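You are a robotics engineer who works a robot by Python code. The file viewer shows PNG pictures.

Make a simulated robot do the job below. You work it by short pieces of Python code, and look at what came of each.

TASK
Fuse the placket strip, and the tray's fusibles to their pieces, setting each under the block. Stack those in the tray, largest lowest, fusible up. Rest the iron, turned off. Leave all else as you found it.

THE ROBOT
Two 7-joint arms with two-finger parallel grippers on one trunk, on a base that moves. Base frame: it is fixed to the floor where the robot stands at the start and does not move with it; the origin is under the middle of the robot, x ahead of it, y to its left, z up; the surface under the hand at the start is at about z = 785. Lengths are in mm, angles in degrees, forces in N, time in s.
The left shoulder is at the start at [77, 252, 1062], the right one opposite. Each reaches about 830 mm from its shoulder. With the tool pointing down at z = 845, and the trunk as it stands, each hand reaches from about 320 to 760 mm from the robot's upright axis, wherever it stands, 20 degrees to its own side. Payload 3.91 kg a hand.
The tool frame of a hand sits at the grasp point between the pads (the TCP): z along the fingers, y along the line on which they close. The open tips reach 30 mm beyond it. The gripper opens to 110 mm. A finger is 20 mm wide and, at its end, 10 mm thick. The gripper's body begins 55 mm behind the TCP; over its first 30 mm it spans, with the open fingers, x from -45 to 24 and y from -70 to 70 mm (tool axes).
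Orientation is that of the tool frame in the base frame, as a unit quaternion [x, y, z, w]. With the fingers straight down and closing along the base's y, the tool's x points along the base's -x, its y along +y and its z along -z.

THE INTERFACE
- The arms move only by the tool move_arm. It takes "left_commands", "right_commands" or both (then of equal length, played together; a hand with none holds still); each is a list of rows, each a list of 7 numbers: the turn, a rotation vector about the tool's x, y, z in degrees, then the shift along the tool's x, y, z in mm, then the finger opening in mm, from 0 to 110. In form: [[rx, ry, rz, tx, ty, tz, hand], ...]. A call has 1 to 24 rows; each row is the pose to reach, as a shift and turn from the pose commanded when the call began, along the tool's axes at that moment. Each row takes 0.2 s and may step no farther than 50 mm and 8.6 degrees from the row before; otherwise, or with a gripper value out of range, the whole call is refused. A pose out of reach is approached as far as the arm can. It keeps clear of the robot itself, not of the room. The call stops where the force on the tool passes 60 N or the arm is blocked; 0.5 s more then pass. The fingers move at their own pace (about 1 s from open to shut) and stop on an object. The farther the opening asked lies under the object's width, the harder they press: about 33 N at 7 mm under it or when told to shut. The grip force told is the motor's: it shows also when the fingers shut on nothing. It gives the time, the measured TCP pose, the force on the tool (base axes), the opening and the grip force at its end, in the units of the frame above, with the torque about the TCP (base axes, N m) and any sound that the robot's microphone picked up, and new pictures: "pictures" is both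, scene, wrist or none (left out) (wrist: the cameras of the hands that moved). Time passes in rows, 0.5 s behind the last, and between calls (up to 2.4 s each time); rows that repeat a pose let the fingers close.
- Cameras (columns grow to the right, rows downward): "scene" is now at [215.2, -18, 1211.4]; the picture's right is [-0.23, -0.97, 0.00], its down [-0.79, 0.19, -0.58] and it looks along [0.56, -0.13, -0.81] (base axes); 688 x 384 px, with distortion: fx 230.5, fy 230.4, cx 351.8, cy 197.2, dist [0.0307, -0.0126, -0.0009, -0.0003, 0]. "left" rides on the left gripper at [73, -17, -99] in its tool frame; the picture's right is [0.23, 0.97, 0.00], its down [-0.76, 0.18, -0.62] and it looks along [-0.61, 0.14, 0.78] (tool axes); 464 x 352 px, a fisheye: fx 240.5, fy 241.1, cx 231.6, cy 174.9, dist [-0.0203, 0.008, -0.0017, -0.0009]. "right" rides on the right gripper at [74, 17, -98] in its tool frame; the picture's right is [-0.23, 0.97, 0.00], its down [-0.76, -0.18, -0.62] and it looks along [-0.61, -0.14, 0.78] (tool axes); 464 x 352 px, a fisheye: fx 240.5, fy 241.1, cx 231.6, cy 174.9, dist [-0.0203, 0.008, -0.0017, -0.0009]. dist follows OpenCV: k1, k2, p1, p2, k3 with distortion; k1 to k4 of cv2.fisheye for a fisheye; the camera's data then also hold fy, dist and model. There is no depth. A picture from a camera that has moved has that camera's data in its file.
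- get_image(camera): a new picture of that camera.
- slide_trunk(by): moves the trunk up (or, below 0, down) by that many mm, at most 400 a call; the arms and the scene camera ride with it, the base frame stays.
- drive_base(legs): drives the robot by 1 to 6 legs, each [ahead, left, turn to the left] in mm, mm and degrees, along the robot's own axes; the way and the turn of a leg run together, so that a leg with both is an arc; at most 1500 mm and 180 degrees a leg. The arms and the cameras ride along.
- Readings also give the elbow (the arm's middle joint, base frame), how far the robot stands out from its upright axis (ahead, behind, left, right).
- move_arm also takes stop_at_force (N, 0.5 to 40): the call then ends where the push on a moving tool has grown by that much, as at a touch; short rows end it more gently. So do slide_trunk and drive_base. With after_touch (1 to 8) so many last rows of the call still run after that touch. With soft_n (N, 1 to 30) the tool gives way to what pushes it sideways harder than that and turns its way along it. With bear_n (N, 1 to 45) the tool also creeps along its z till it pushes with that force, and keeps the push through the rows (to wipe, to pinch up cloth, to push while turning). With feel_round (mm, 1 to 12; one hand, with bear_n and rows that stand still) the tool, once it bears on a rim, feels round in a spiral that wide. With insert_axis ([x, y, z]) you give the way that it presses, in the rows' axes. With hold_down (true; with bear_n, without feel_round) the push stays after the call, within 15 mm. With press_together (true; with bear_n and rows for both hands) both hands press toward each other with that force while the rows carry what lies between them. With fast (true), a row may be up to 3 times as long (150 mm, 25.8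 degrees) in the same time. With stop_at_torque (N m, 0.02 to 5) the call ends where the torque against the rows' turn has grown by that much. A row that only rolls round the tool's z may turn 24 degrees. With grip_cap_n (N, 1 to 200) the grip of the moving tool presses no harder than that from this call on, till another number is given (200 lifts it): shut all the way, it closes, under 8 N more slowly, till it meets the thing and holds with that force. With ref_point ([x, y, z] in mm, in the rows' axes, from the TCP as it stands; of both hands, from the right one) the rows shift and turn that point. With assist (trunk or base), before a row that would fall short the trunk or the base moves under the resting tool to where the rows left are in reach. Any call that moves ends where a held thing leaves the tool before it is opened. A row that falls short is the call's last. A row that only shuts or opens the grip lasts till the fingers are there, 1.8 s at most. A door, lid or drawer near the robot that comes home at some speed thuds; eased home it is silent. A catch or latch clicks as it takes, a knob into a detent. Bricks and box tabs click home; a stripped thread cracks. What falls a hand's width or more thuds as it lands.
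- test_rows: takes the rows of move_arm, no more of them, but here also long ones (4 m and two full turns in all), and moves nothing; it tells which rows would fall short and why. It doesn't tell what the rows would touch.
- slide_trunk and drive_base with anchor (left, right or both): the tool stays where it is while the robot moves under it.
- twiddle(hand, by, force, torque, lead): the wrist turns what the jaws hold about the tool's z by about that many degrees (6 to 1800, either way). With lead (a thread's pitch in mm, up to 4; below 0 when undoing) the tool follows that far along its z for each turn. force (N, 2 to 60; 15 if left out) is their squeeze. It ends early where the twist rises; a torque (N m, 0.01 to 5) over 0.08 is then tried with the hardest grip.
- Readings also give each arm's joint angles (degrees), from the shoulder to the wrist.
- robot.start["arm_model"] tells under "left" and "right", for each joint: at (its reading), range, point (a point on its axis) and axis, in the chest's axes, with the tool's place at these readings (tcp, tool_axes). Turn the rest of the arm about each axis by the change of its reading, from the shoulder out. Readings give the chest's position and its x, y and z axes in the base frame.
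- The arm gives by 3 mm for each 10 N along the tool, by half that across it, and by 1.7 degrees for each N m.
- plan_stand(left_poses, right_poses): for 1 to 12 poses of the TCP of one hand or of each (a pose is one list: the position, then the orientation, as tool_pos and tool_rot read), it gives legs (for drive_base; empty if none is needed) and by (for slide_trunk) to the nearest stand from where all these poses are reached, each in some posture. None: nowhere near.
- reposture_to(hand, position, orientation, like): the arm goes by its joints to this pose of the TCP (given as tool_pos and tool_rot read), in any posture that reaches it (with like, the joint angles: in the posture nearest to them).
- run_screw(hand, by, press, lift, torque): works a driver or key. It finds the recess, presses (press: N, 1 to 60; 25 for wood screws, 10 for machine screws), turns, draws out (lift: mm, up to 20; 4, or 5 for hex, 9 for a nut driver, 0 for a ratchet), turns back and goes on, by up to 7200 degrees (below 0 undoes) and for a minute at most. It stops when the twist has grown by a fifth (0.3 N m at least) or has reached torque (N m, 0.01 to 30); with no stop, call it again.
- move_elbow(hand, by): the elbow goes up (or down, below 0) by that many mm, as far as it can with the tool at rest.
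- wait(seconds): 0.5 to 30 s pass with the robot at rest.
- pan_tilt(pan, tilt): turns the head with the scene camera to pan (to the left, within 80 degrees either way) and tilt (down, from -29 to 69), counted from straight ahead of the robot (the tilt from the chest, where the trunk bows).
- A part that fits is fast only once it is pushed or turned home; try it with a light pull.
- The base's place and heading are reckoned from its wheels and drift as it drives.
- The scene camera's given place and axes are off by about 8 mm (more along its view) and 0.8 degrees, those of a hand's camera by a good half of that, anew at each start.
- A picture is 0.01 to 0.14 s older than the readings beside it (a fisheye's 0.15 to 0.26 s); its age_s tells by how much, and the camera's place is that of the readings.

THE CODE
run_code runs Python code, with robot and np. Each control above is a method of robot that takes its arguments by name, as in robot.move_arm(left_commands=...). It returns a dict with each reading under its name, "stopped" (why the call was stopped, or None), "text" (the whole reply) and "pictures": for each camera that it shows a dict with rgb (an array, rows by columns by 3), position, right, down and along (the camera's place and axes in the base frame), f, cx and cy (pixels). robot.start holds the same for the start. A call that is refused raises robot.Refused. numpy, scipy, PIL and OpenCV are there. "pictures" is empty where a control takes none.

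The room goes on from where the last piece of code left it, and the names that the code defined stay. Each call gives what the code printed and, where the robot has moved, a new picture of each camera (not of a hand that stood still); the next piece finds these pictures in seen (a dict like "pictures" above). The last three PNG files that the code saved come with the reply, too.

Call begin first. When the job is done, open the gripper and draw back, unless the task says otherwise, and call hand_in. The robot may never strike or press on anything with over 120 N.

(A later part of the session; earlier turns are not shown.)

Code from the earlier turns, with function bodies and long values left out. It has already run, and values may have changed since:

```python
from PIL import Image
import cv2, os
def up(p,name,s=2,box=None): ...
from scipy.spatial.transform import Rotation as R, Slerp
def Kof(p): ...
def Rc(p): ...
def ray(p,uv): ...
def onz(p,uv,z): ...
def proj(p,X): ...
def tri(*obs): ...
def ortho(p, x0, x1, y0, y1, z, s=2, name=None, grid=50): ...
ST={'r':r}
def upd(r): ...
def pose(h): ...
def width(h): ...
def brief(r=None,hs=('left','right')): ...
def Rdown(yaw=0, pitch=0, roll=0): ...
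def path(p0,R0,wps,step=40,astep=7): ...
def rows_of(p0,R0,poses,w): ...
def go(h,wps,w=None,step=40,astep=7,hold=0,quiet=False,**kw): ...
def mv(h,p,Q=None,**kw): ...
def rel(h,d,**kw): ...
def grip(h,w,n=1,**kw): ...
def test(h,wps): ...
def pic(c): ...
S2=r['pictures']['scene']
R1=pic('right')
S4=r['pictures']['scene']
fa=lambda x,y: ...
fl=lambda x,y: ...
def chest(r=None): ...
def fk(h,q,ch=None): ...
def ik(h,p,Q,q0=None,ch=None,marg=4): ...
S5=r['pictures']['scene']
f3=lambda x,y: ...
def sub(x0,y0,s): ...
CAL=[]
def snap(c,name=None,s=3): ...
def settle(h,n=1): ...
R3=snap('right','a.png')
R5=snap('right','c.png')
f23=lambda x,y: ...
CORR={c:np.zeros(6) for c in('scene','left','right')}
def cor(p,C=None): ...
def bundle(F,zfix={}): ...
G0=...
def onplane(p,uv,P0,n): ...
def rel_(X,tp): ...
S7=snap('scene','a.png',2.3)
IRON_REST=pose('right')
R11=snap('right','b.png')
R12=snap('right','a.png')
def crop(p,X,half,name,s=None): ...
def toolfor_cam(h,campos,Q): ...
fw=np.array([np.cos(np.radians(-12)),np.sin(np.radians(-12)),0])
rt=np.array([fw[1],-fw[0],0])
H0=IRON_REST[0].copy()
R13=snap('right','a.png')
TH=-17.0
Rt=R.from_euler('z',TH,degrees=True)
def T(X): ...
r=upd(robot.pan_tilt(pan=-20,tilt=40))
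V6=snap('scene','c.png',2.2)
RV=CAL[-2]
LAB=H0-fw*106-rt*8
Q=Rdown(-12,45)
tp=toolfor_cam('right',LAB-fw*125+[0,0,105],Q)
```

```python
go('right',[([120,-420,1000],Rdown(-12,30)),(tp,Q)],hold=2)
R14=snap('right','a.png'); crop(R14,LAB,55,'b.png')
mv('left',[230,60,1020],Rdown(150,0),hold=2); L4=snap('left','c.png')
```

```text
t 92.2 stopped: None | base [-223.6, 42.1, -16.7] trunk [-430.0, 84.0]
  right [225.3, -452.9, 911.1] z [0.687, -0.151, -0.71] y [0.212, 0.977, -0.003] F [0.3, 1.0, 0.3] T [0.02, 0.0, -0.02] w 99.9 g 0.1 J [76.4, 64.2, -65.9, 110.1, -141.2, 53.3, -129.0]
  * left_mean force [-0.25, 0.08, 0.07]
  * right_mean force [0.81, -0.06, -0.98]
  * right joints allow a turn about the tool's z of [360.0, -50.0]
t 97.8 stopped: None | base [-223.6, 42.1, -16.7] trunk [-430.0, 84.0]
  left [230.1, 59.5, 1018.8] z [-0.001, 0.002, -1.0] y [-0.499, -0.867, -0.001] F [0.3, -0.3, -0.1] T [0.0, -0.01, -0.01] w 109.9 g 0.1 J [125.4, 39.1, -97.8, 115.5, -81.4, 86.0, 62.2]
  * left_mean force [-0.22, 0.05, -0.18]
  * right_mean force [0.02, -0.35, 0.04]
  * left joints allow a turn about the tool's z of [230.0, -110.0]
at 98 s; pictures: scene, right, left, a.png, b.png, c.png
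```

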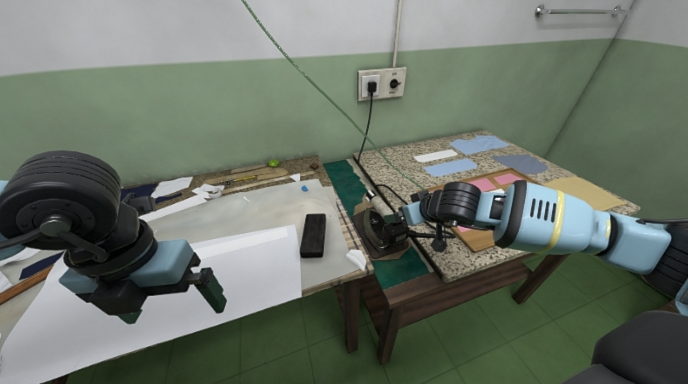

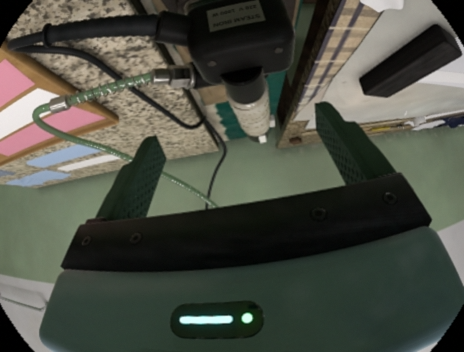

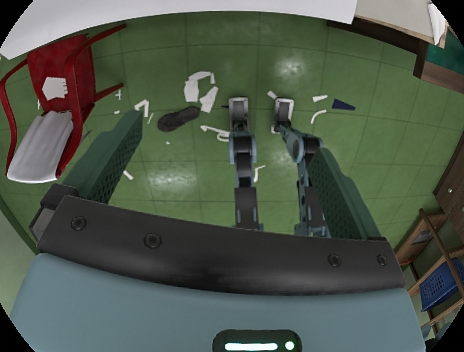

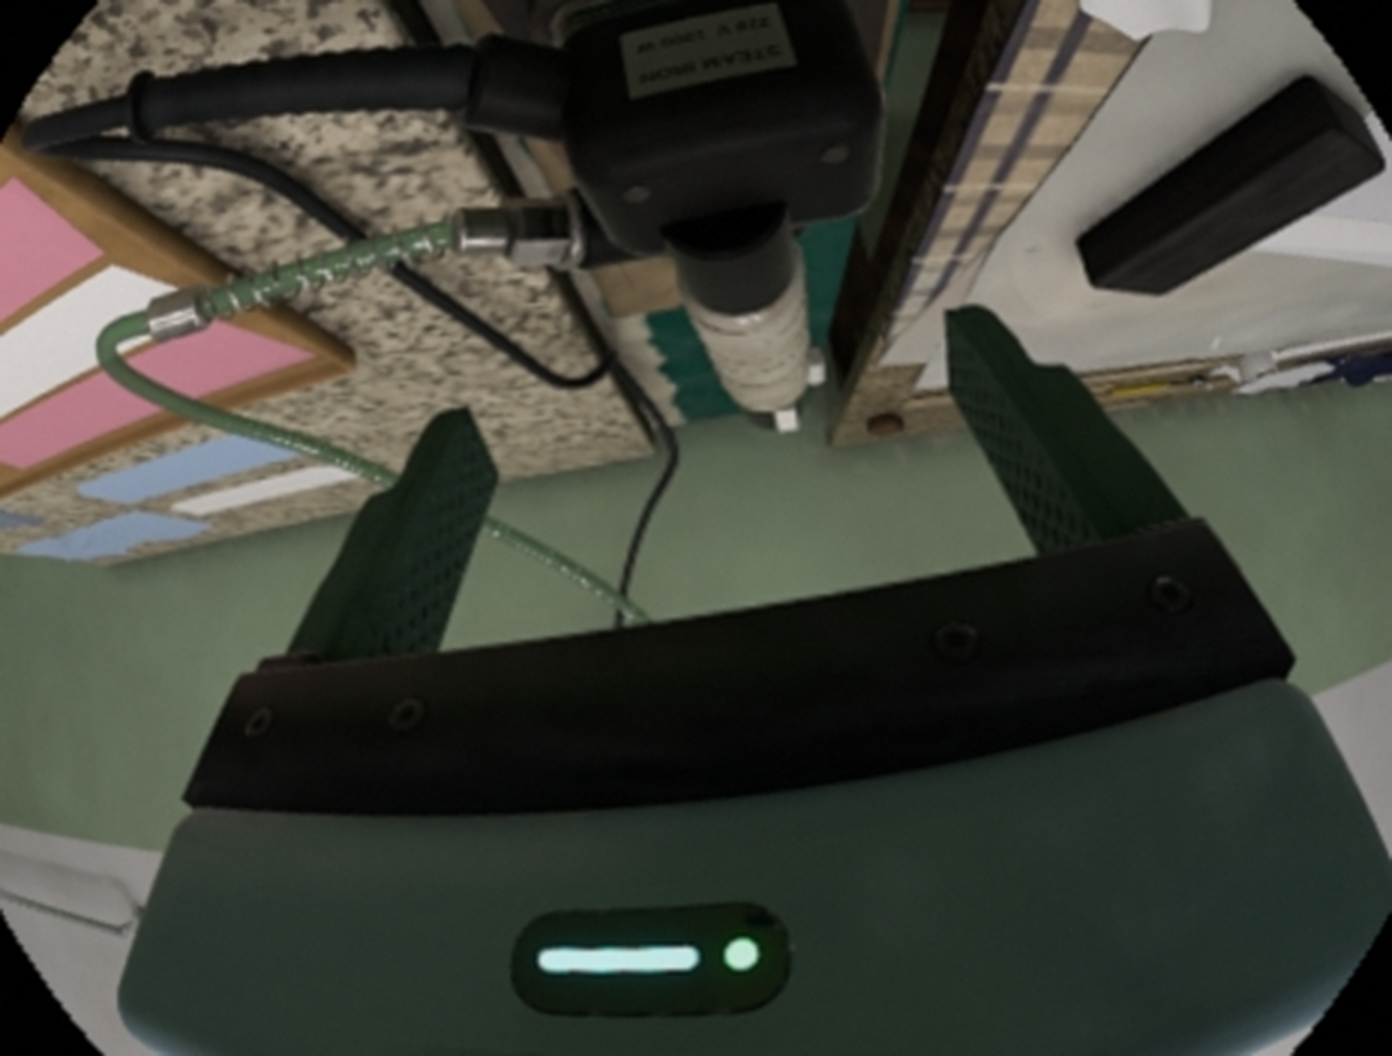

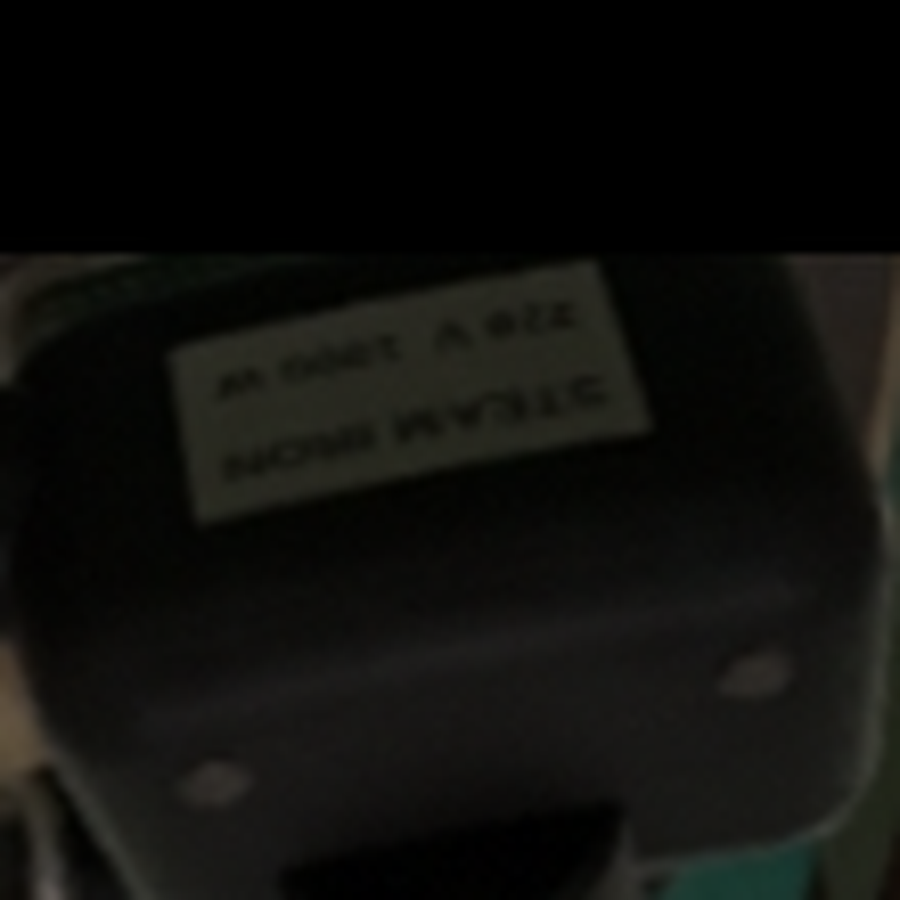

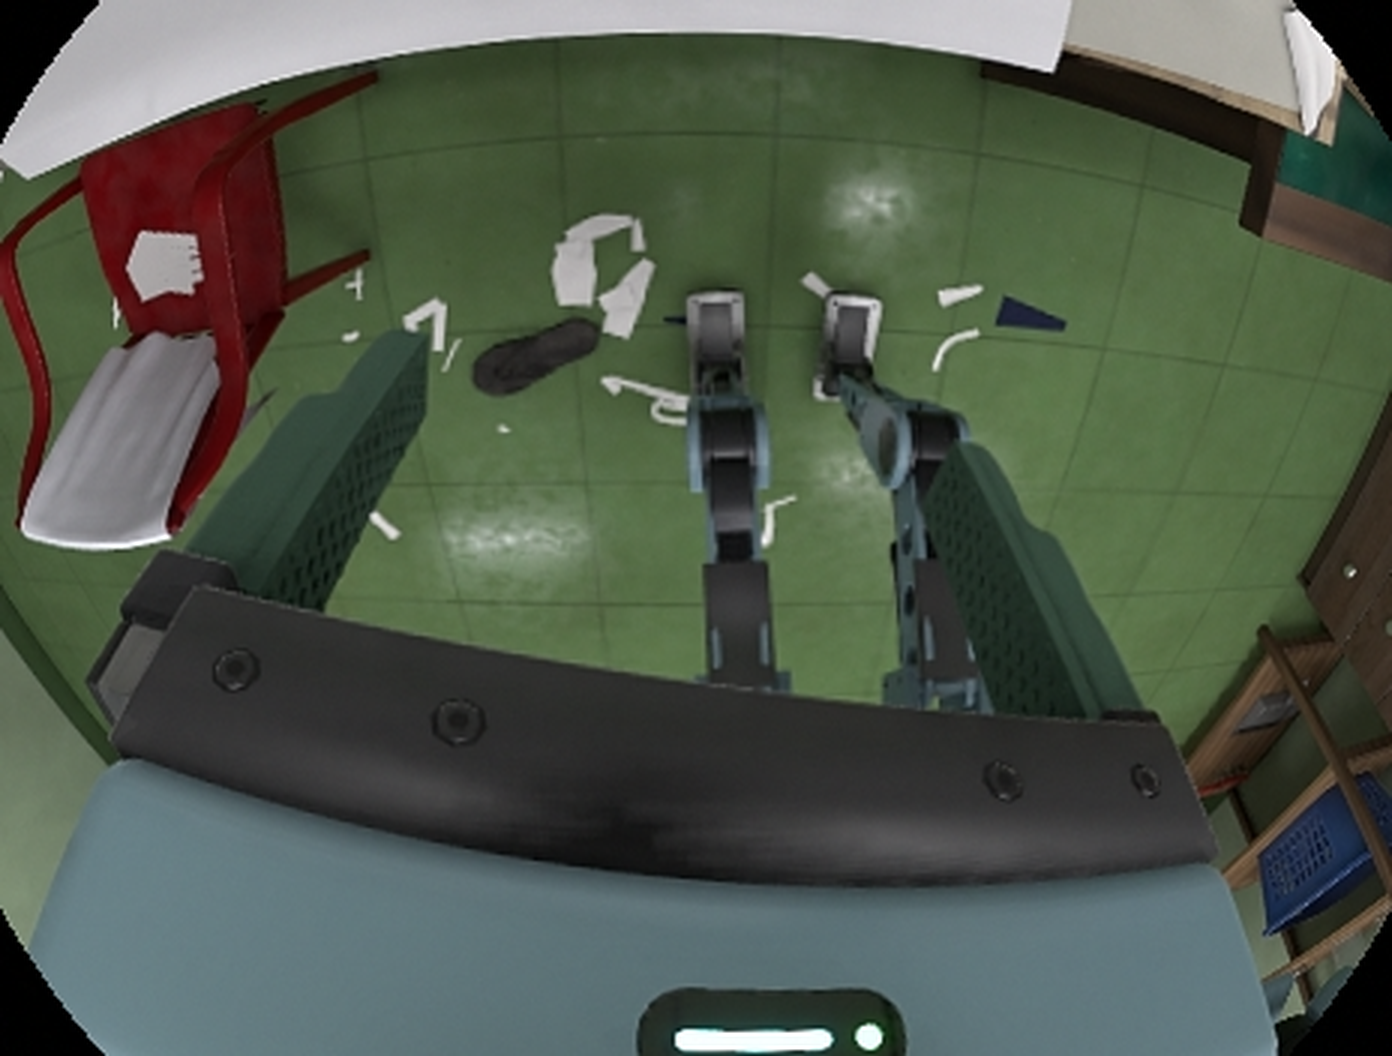

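```python
b=np.array(ST['r']['robot x, y, heading']); bT=T([b[0],b[1],0]); print(bT)
for uv in ((715,292),(853,296)): print('toe',T(onz(cor(L4),f3(*uv),20))-bT)
for z in (400,450,500,550):
    print(z,[T(onz(cor(L4),f3(*uv),z))-bT for uv in ((727,400),(935,412))])
for uv in ((375,77),(368,255)): print('chair',T(onz(cor(L4),f3(*uv),0)))
for uv in ((598,335),(473,372)): print('sandal',T(onz(cor(L4),f3(*uv),10)))
f22=lambda x,y:(x/2.2-0.5,y/2.2-0.5)
for uv in ((775,772),(845,800),(1143,667)): print('legs',T(onz(cor(V6),f22(*uv),0)))
go('right',[([120,-420,1000],Rdown(-12,30)),([110,-370,1050],Rdown(-17,0))],quiet=True)
mv('left',[230,180,1050],Rdown(10,0))
```

```text
[-226.1  -25.1    0. ]
toe [102.6 115.7  20. ]
toe [ 101.4 -109.2   20. ]
400 [array([110.9, 112.7, 400. ]), array([  99.9, -135.6,  400. ])]
450 [array([138.1, 115.3, 450. ]), array([ 128. , -115.8,  450. ])]
500 [array([165.4, 117.9, 500. ]), array([156. , -95.9, 500. ])]
550 [array([192.7, 120.5, 550. ]), array([184. , -76.1, 550. ])]
chair [272.7 616.2   0. ]
chair [-29.3 674.    0. ]
sandal [-201.   284.4   10. ]
sandal [-261.2  512.3   10. ]
legs [ 359.9 -205.5    0. ]
legs [ 257.6 -333.5    0. ]
legs [  264.8 -1209.8     0. ]
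t 105.0 stopped: None | base [-223.6, 42.0, -16.7] trunk [-430.0, 84.0]
  left [230.4, 179.2, 1050.7] z [0.005, -0.006, -1.0] y [-0.173, 0.985, -0.006] F [0.0, 1.1, -0.1] T [0.03, 0.03, -0.02] w 109.9 g 0.1 J [127.3, 61.0, -91.6, 125.1, -78.9, 94.2, -88.9]
  * left joints allow a turn about the tool's z of [80.0, -260.0]
at 105 s; pictures: scene, right, left
```

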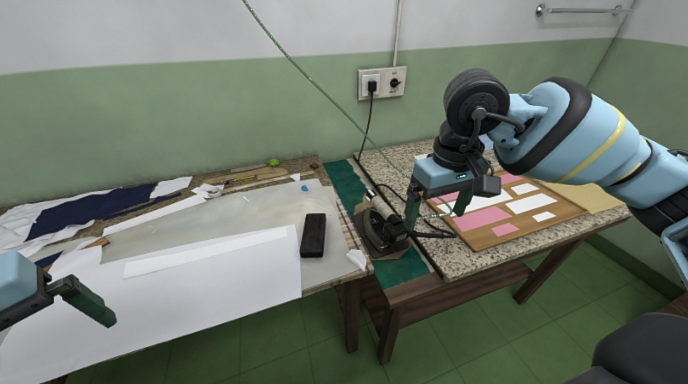

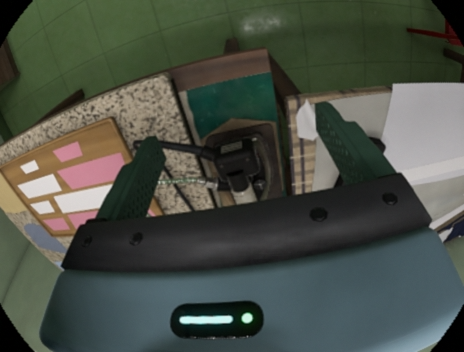

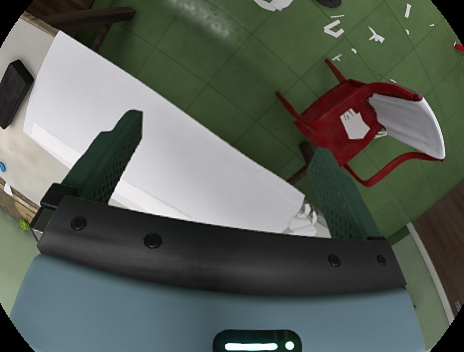

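```python
W={'a':17.0,'t':np.zeros(3)}   # odom -> table frame
def Rw(w=None): return R.from_euler('z',(w or W)['a'],degrees=True)
def toW(X,w=None): w=w or W; return Rw(w).apply(np.array(X,float))+w['t']
def pose(h):
    r=ST['r']; return toW(r[h+'_tool_pos']),Rw()*R.from_quat(r[h+'_tool_rot'])
def chest(r=None):
    r=r or ST['r']; return toW(r['chest position']),Rw().as_matrix()@np.array(r['chest axes']).T
def base():
    b=ST['r']['robot x, y, heading']; p=toW([b[0],b[1],0]); return np.array([p[0],p[1],b[2]+W['a']])
W0={'a':17.0,'t':np.zeros(3)}
def cor(p,C=None):
    x=(C or CORR)[p['cam']]; M=Rc(p); q=dict(p); M2=M@R.from_rotvec(x[:3],degrees=True).as_matrix()
    w=p.get('W',W0)
    q['position']=toW(np.array(p['position'])+M@x[3:],w); q['right'],q['down'],q['along']=(Rw(w).as_matrix()@M2).T; return q
def snap(c,name=None,s=3):
    p=dict(pic(c)); 
    if c!='scene': p['tp'],p['tq']=pose(c)
    p['cam']=c; p['W']={'a':W['a'],'t':W['t'].copy()}; p['base']=base(); p['t']=ST['r']['time_s']; CAL.append(p)
    if name: up(p,name,s)
    return p
def ypr(Q):
    E=(Q*R.from_quat([0,1,0,0]).inv()).as_euler('ZXY',degrees=True); return np.array([E[0],-E[2],E[1]])
def brief(r=None,hs=('left','right')):
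    r=r or ST['r']
    print('t',r['time_s'],'stop:',(r['stopped'] or '-')[:110],'| base',base(),'trunk',r['trunk travel left (down, up)'][1])
    for h in hs:
        p,Q=pose(h)
        print(' ',h,p,'ypr',ypr(Q),'F',Rw().apply(r.get(h+'_mean force',r[h+'_wrist_force'])),'T',np.round(Rw().apply(r[h+'_wrist_torque']),2).tolist(),'w',r[h+'_gripper_width'],'g',r[h+'_grip_force'],'J',np.round(r[h+'_joint angles']).astype(int).tolist())
    known=set(robot.start.keys())
    for k in r:
        if k not in known and 'mean force' not in k and 'joints allow' not in k and not k.startswith('stopped'): print('  *',k,r[k])
def drive(*pts):
    b=base(); legs=[]
    for p in pts:
        d=R.from_euler('z',-b[2],degrees=True).apply([p[0]-b[0],p[1]-b[1],0]); dh=(p[2]-b[2]) if len(p)>2 else 0
        if abs(dh)>1.5: legs+=[[float(d[0]),float(d[1]),0],[0,0,float(dh)]]; b=np.array([p[0],p[1],p[2]])
        else: legs.append([float(d[0]),float(d[1]),float(dh)]); b=np.array([p[0],p[1],b[2]+dh])
    legs=[l for l in legs if np.abs(l).max()>0.5]
    r=upd(robot.drive_base(legs=legs)); brief(r); return r
def head(pan,tilt): return upd(robot.pan_tilt(pan=pan,tilt=tilt))
def ortho(p,x0,x1,y0,y1,z,s=2,name=None,grid=50,gain=None):
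    if 'cam' in p: p=cor(p)
    xs=x1-np.arange(int(round((x1-x0)*s)))/s; ys=y1-np.arange(int(round((y1-y0)*s)))/s
    X,Y=np.meshgrid(xs,ys,indexing='ij')
    uv=proj(p,np.stack([X.ravel(),Y.ravel(),np.full(X.size,z)],1)).astype(np.float32)
    im=cv2.remap(np.ascontiguousarray(p['rgb']).astype(np.uint8),uv[:,0].reshape(X.shape),uv[:,1].reshape(X.shape),cv2.INTER_CUBIC)
    if gain: im=np.clip((im.astype(float)-gain[0])*255/(gain[1]-gain[0]),0,255).astype(np.uint8)
    if grid:
        for x in range(int(np.ceil(x0/grid))*grid,int(x1),grid):
            for y in range(int(np.ceil(y0/grid))*grid,int(y1),grid):
                cv2.drawMarker(im,(int(round((y1-y)*s)),int(round((x1-x)*s))),(255,0,0),cv2.MARKER_CROSS,5,1)
            cv2.putText(im,str(x),(2,int((x1-x)*s)+4),0,0.45,(0,90,255),1)
        for y in range(int(np.ceil(y0/grid))*grid,int(y1),grid):
            cv2.putText(im,str(y),(int((y1-y)*s)-14,12),0,0.45,(0,90,255),1)
    if name: Image.fromarray(im).save(name)
    return im
IRON_W=(toW(IRON_REST[0]),Rw()*IRON_REST[1]); print('iron grip on rest',IRON_W[0],ypr(IRON_W[1]),'start grip',toW(G0[0]))
drive((-226,-600,0),(-120,-620,0))
head(-10,45); V7=snap('scene','a.png',2.2); ortho(V7,200,700,-1150,-450,761,2,'b.png')
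ortho(S7,250,950,-330,600,787,1.6,'c.png')
```

```text
iron grip on rest [ 452.1 -346.3  855.2] [-175.1   -0.3   -0.2] start grip [534.4 126.8 899.6]
t 111.9 stop: - | base [-121.9 -626.5    0.1] trunk 87.0
  left [ 275.5 -360.8 1051.1] ypr [26.8  0.2 -0.2] F [0.3 0.3 0. ] T [-0.04, -0.04, -0.01] w 109.9 g 0.1 J [127, 61, -92, 125, -79, 94, -89]
  right [ 311.2 -920.2 1051.3] ypr [0.2 0.5 0.1] F [-0.2  0.3 -0.4] T [0.02, -0.02, 0.05] w 99.9 g 0.0 J [104, 59, -64, 117, -87, 108, -123]
at 113 s; pictures: scene, right, left, a.png, b.png, c.png
```

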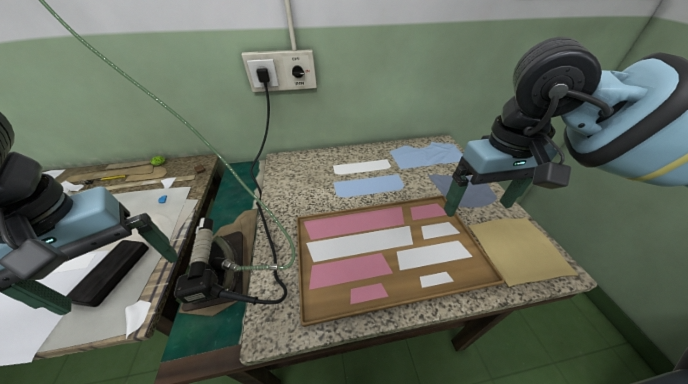

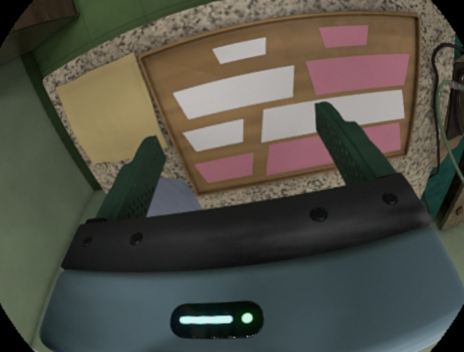

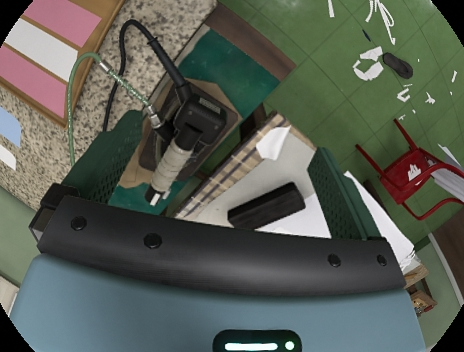

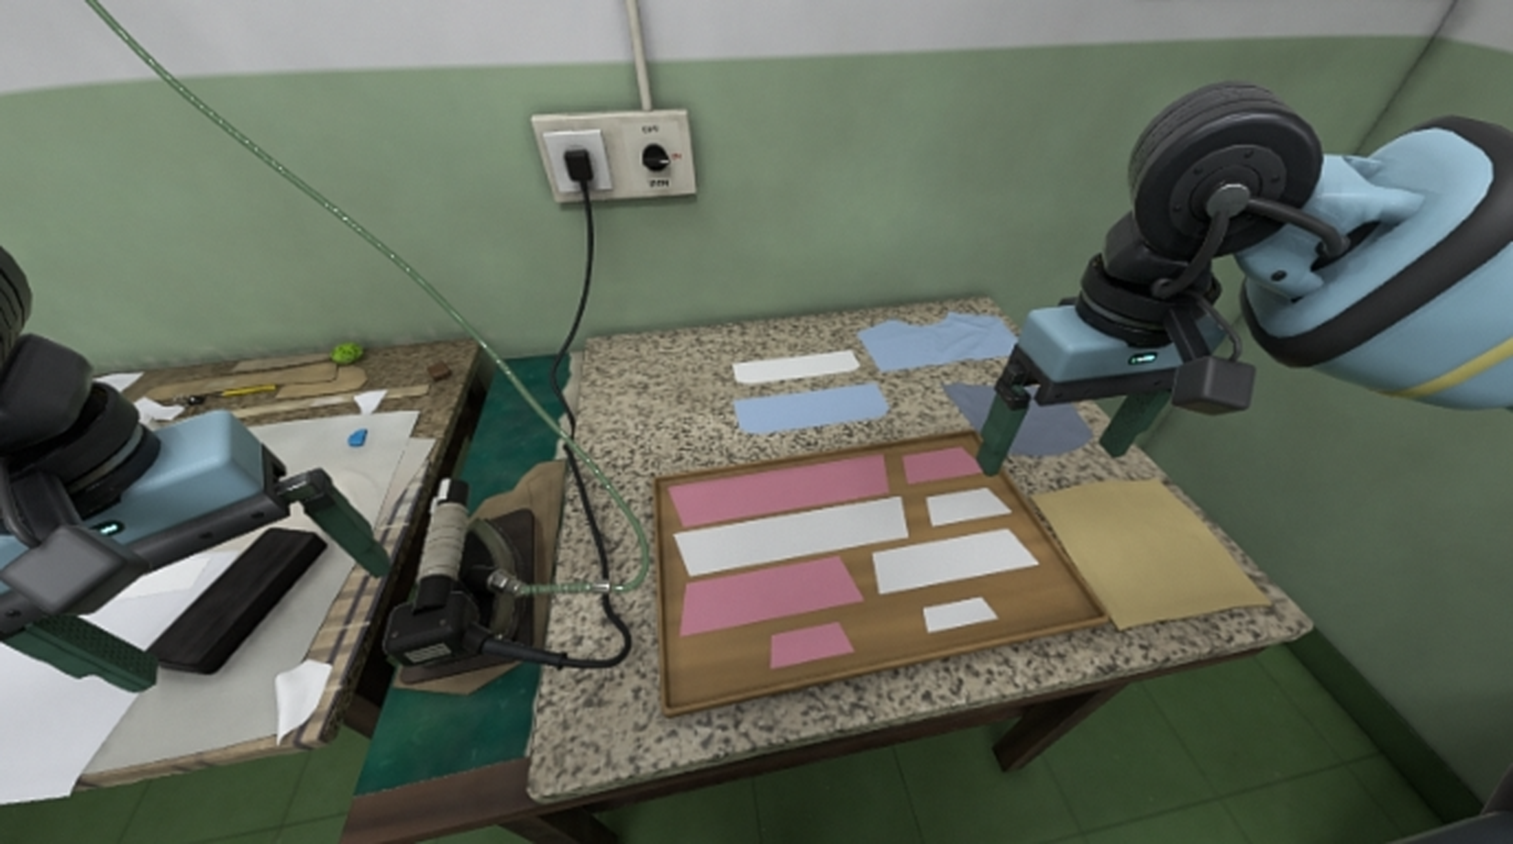

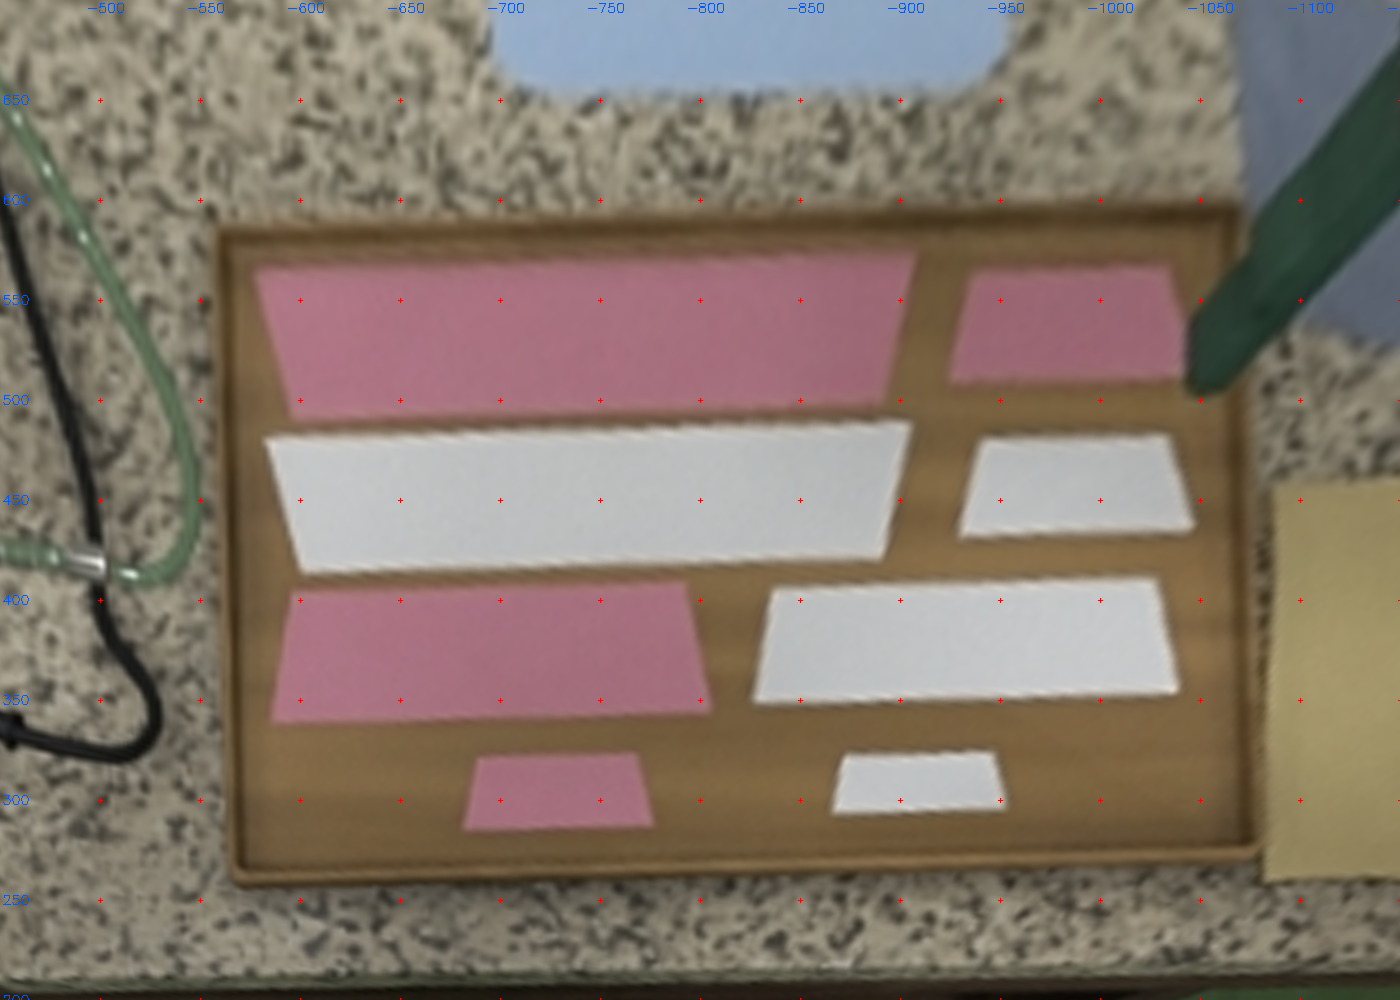

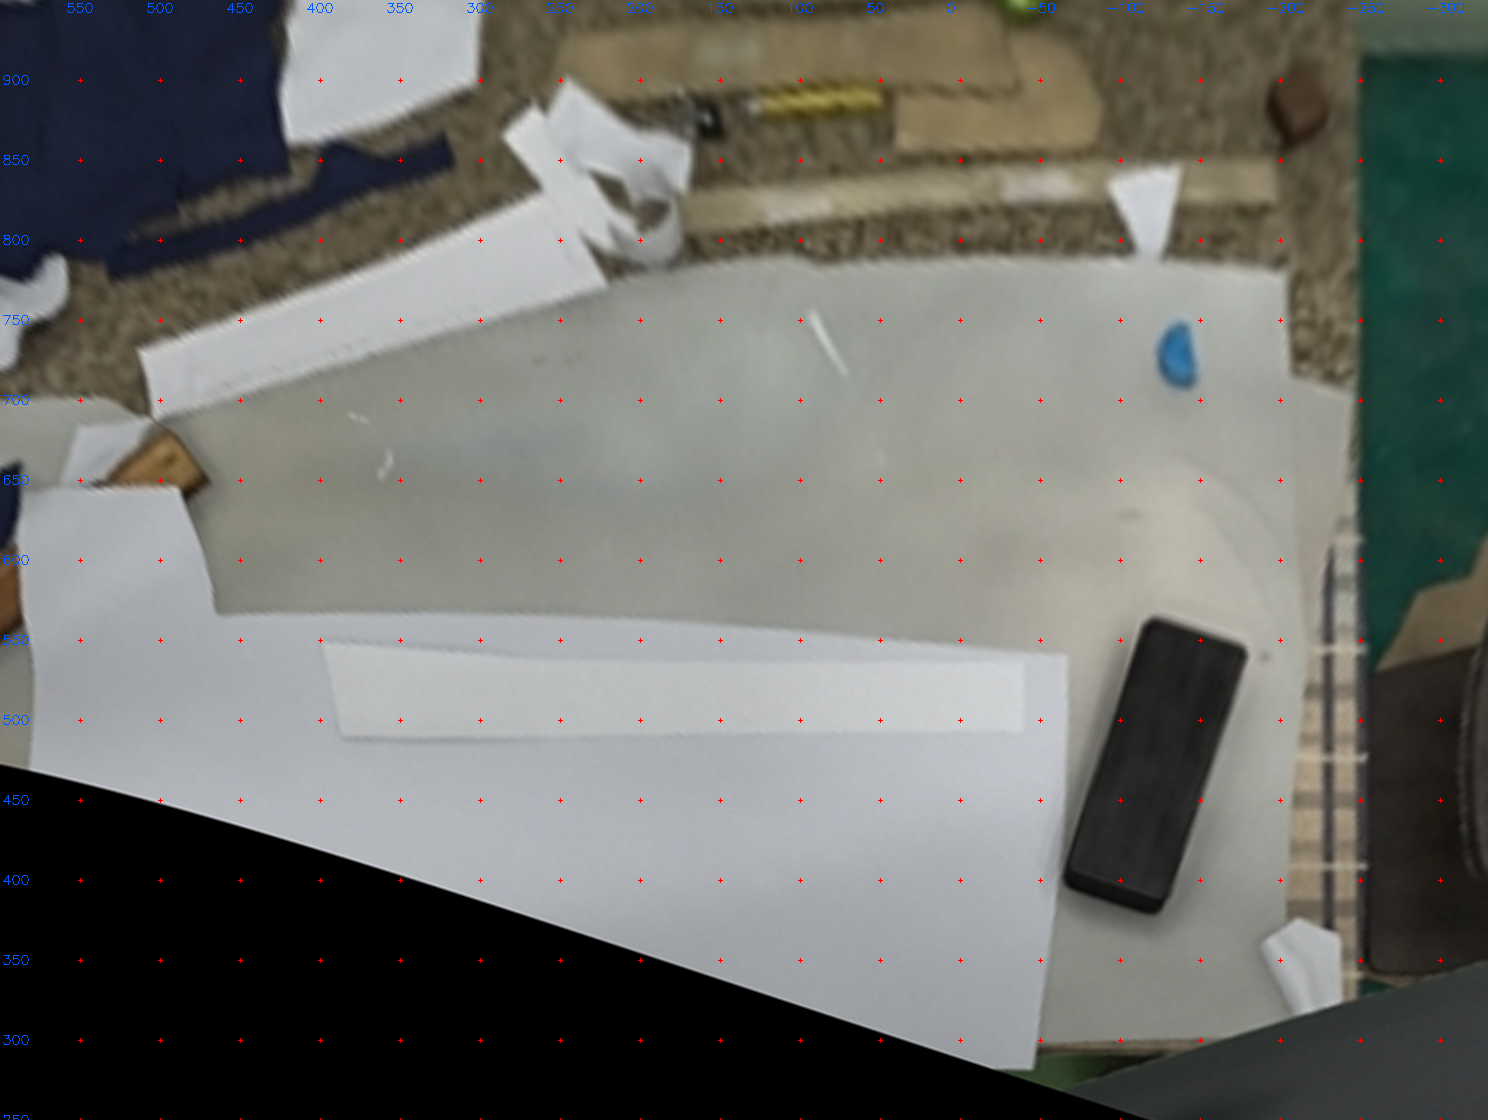

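```python
mv('right',[345,-920,850],Rdown(0),w=110,hold=2); R15=snap('right','a.png')
ortho(R15,265,470,-1070,-780,761,5,'b.png',grid=0,gain=(100,240))
mv('right',[450,-800,850],Rdown(0),w=110,hold=2); R16=snap('right','c.png')
```

```text
t 115.0 stop: - | base [-121.6 -626.5    0.1] trunk 87.0
  right [ 347.5 -924.2  850.9] ypr [0.2 0.1 0. ] F [ 0.1  0.2 -0.2] T [-0.06, -0.05, 0.01] w 110.2 g 0.0 J [84, 55, -74, 106, -108, 86, -131]
t 116.6 stop: - | base [-121.7 -626.6    0.1] trunk 87.0
  right [ 449.2 -798.1  851.3] ypr [-0.5 -0.1 -0. ] F [ 0.3  0.1 -0.4] T [0.05, 0.01, -0.01] w 110.2 g 0.2 J [92, 28, -76, 78, -110, 89, -132]
at 117 s; pictures: scene, right, a.png, b.png, c.png
```

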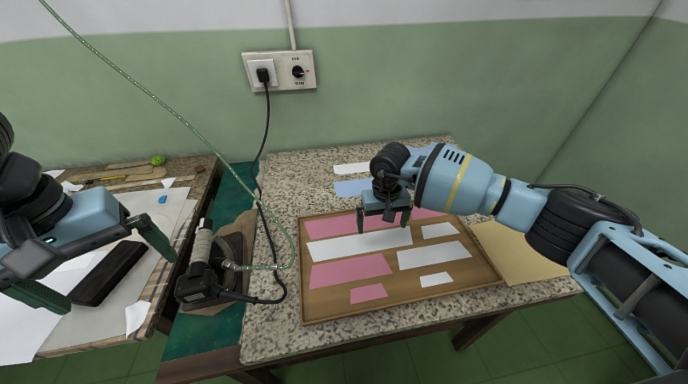

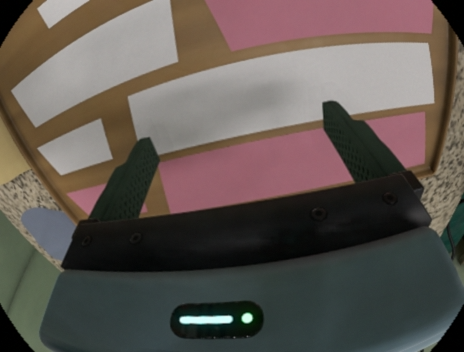

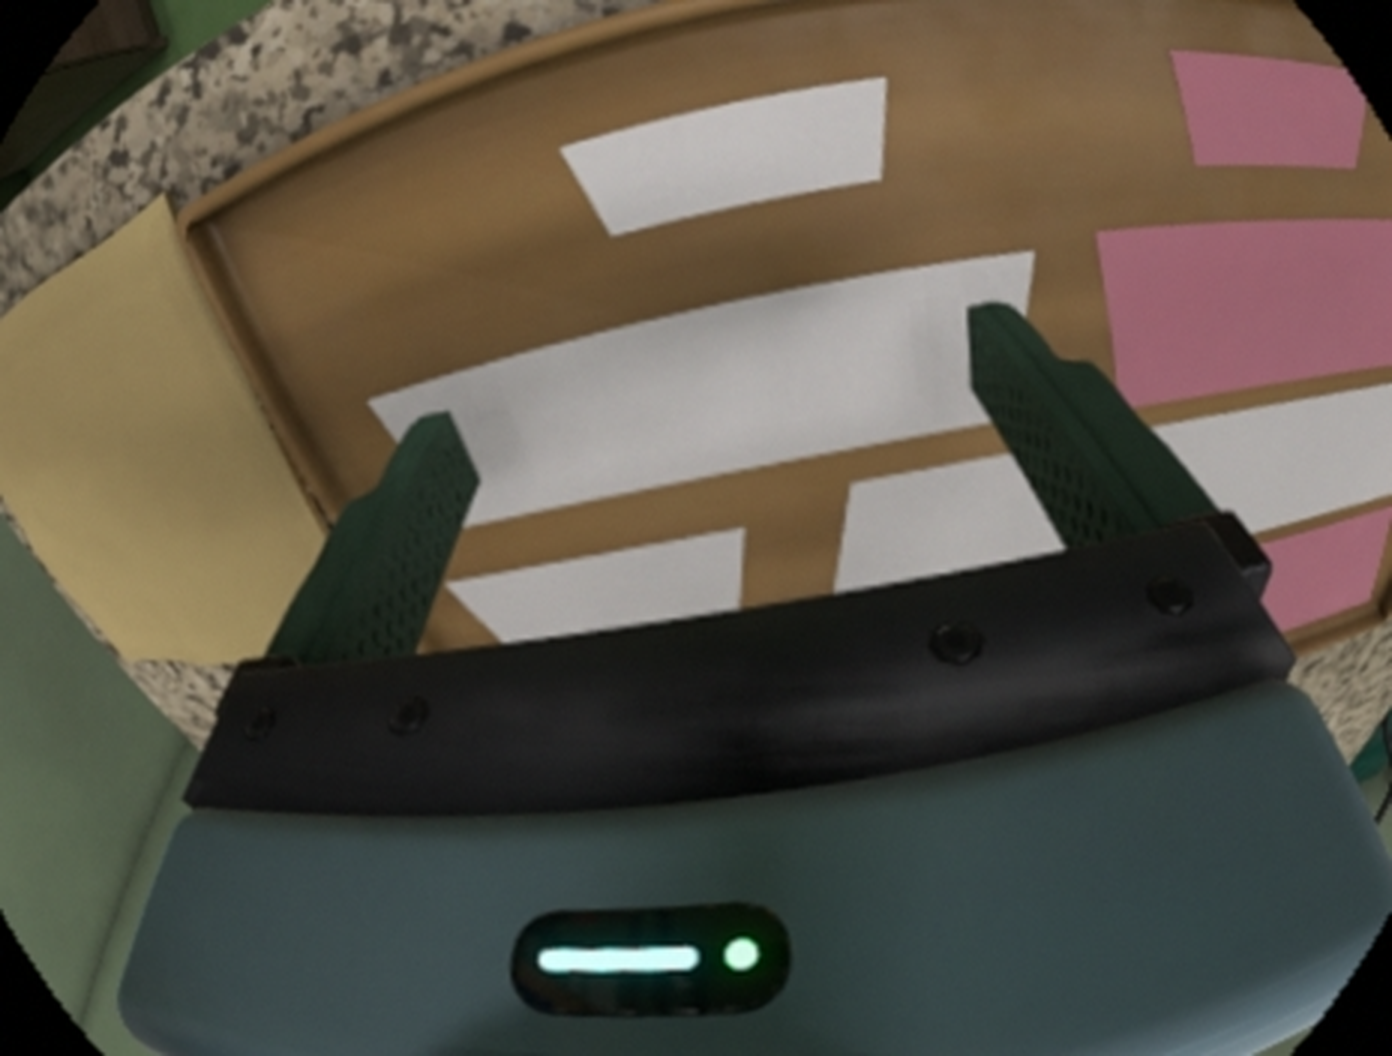

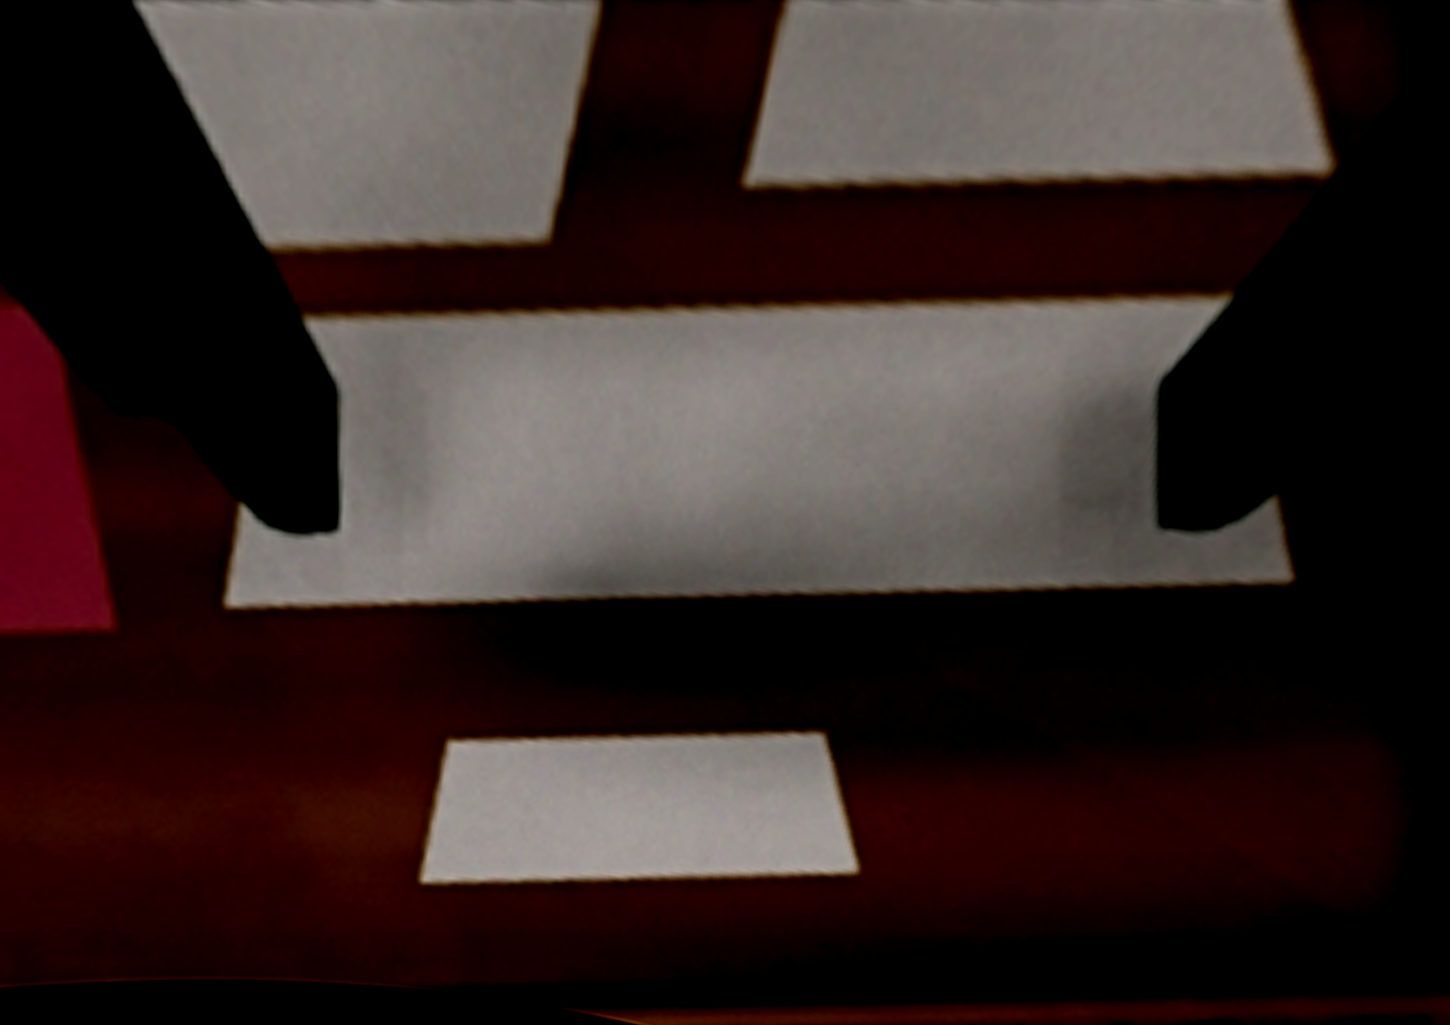

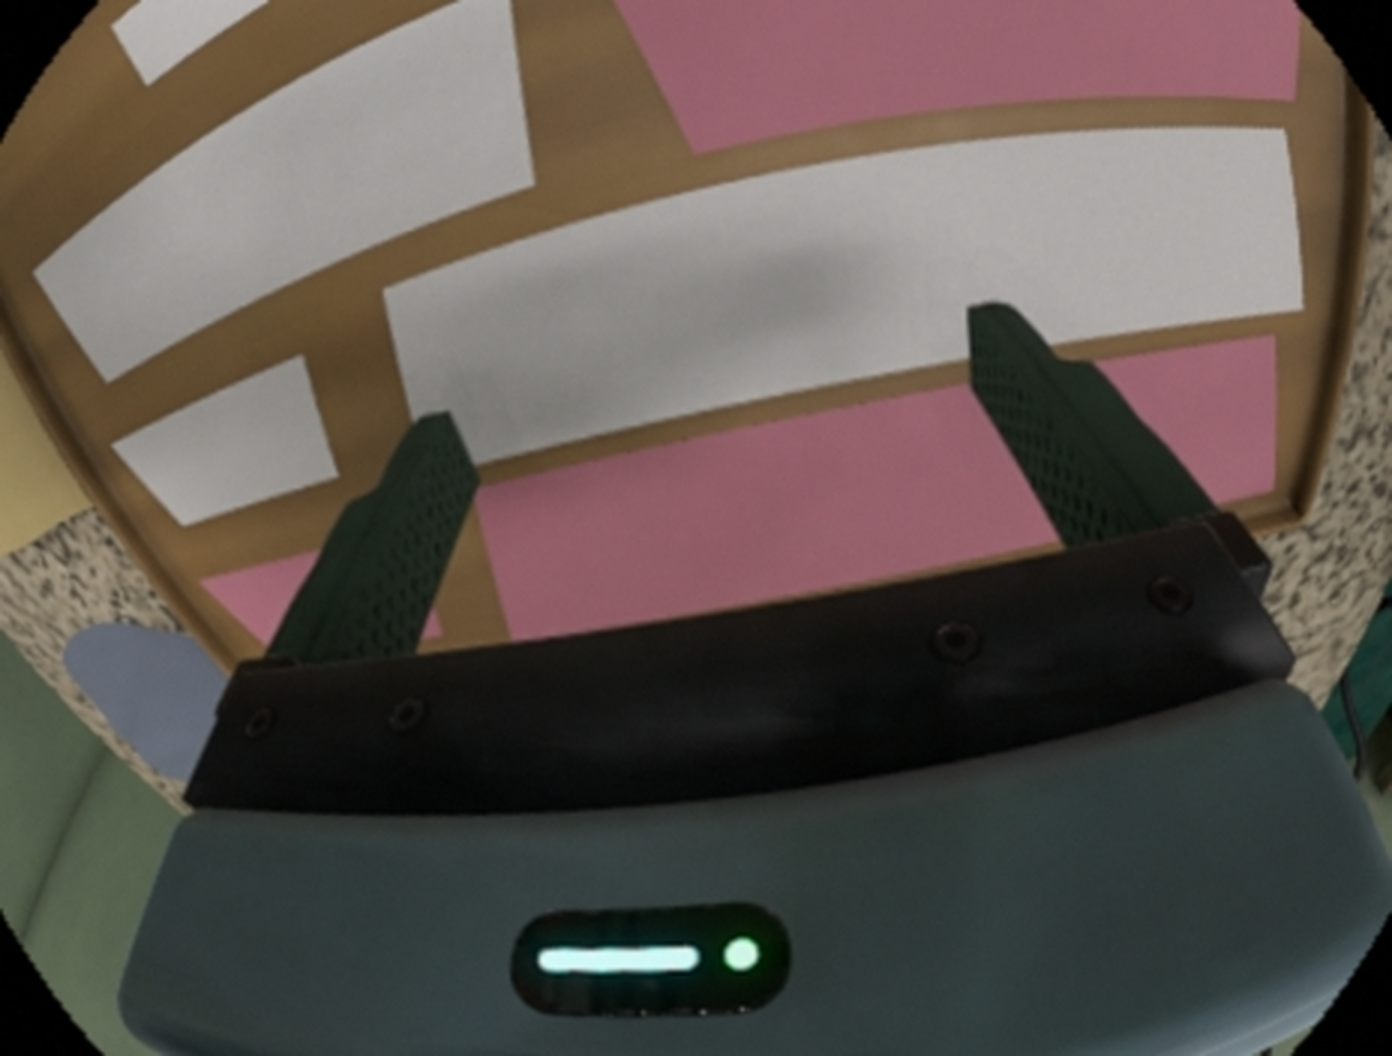

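```python
mv('right',[305,-825,860],Rdown(-90),w=30,hold=2); R17=snap('right','a.png')
mv('right',[305,-825,803],Rdown(-90),quiet=True)
r=mv('right',[305,-825,780],Rdown(-90),step=3,stop_at_force=2)
r=upd(robot.wait(seconds=0.6)); brief(r,('right',)); R18=snap('right','b.png')
rel('right',[0,0,60],quiet=True)
mv('right',[400,-800,900],Rdown(-180),w=110,hold=2); R19=snap('right','c.png')
```

```text
t 119.7 stop: - | base [-121.6 -626.5    0.1] trunk 87.0
  right [ 304.2 -825.3  859.7] ypr [-90.    0.1   0.2] F [-0.3  0.3  0.5] T [-0.01, -0.01, 0.0] w 30.3 g 0.1 J [77, 44, -66, 116, -115, 98, -26]
t 122.3 stop: stopped in row 6 (right hand): the force on the tool changed by as much as was asked; the commanded pose now l | base [-121.6 -626.5    0.1] trunk 87.0
  right [ 305.  -825.3  790.8] ypr [-89.7  -0.    0.2] F [-0.5  0.9 -0.4] T [0.01, 0.02, 0.03] w 30.3 g 0.1 J [72, 43, -70, 109, -122, 90, -29]
t 122.9 stop: - | base [-121.6 -626.5    0.1] trunk 87.0
  right [ 305.1 -825.5  790.8] ypr [-89.7  -0.    0.2] F [-0.2  0.5  0.3] T [-0.01, -0.03, 0.01] w 30.3 g 0.0 J [72, 43, -70, 109, -122, 90, -29]
t 126.8 stop: - | base [-121.6 -626.5    0.1] trunk 87.0
  right [ 400.7 -800.5  898.9] ypr [180.   -0.2  -0.3] F [-0.3  0.2  0.2] T [-0.02, -0.01, 0.01] w 109.8 g 0.1 J [84, 31, -61, 94, -114, 103, 54]
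at 127 s; pictures: scene, right, a.png, b.png, c.png
```

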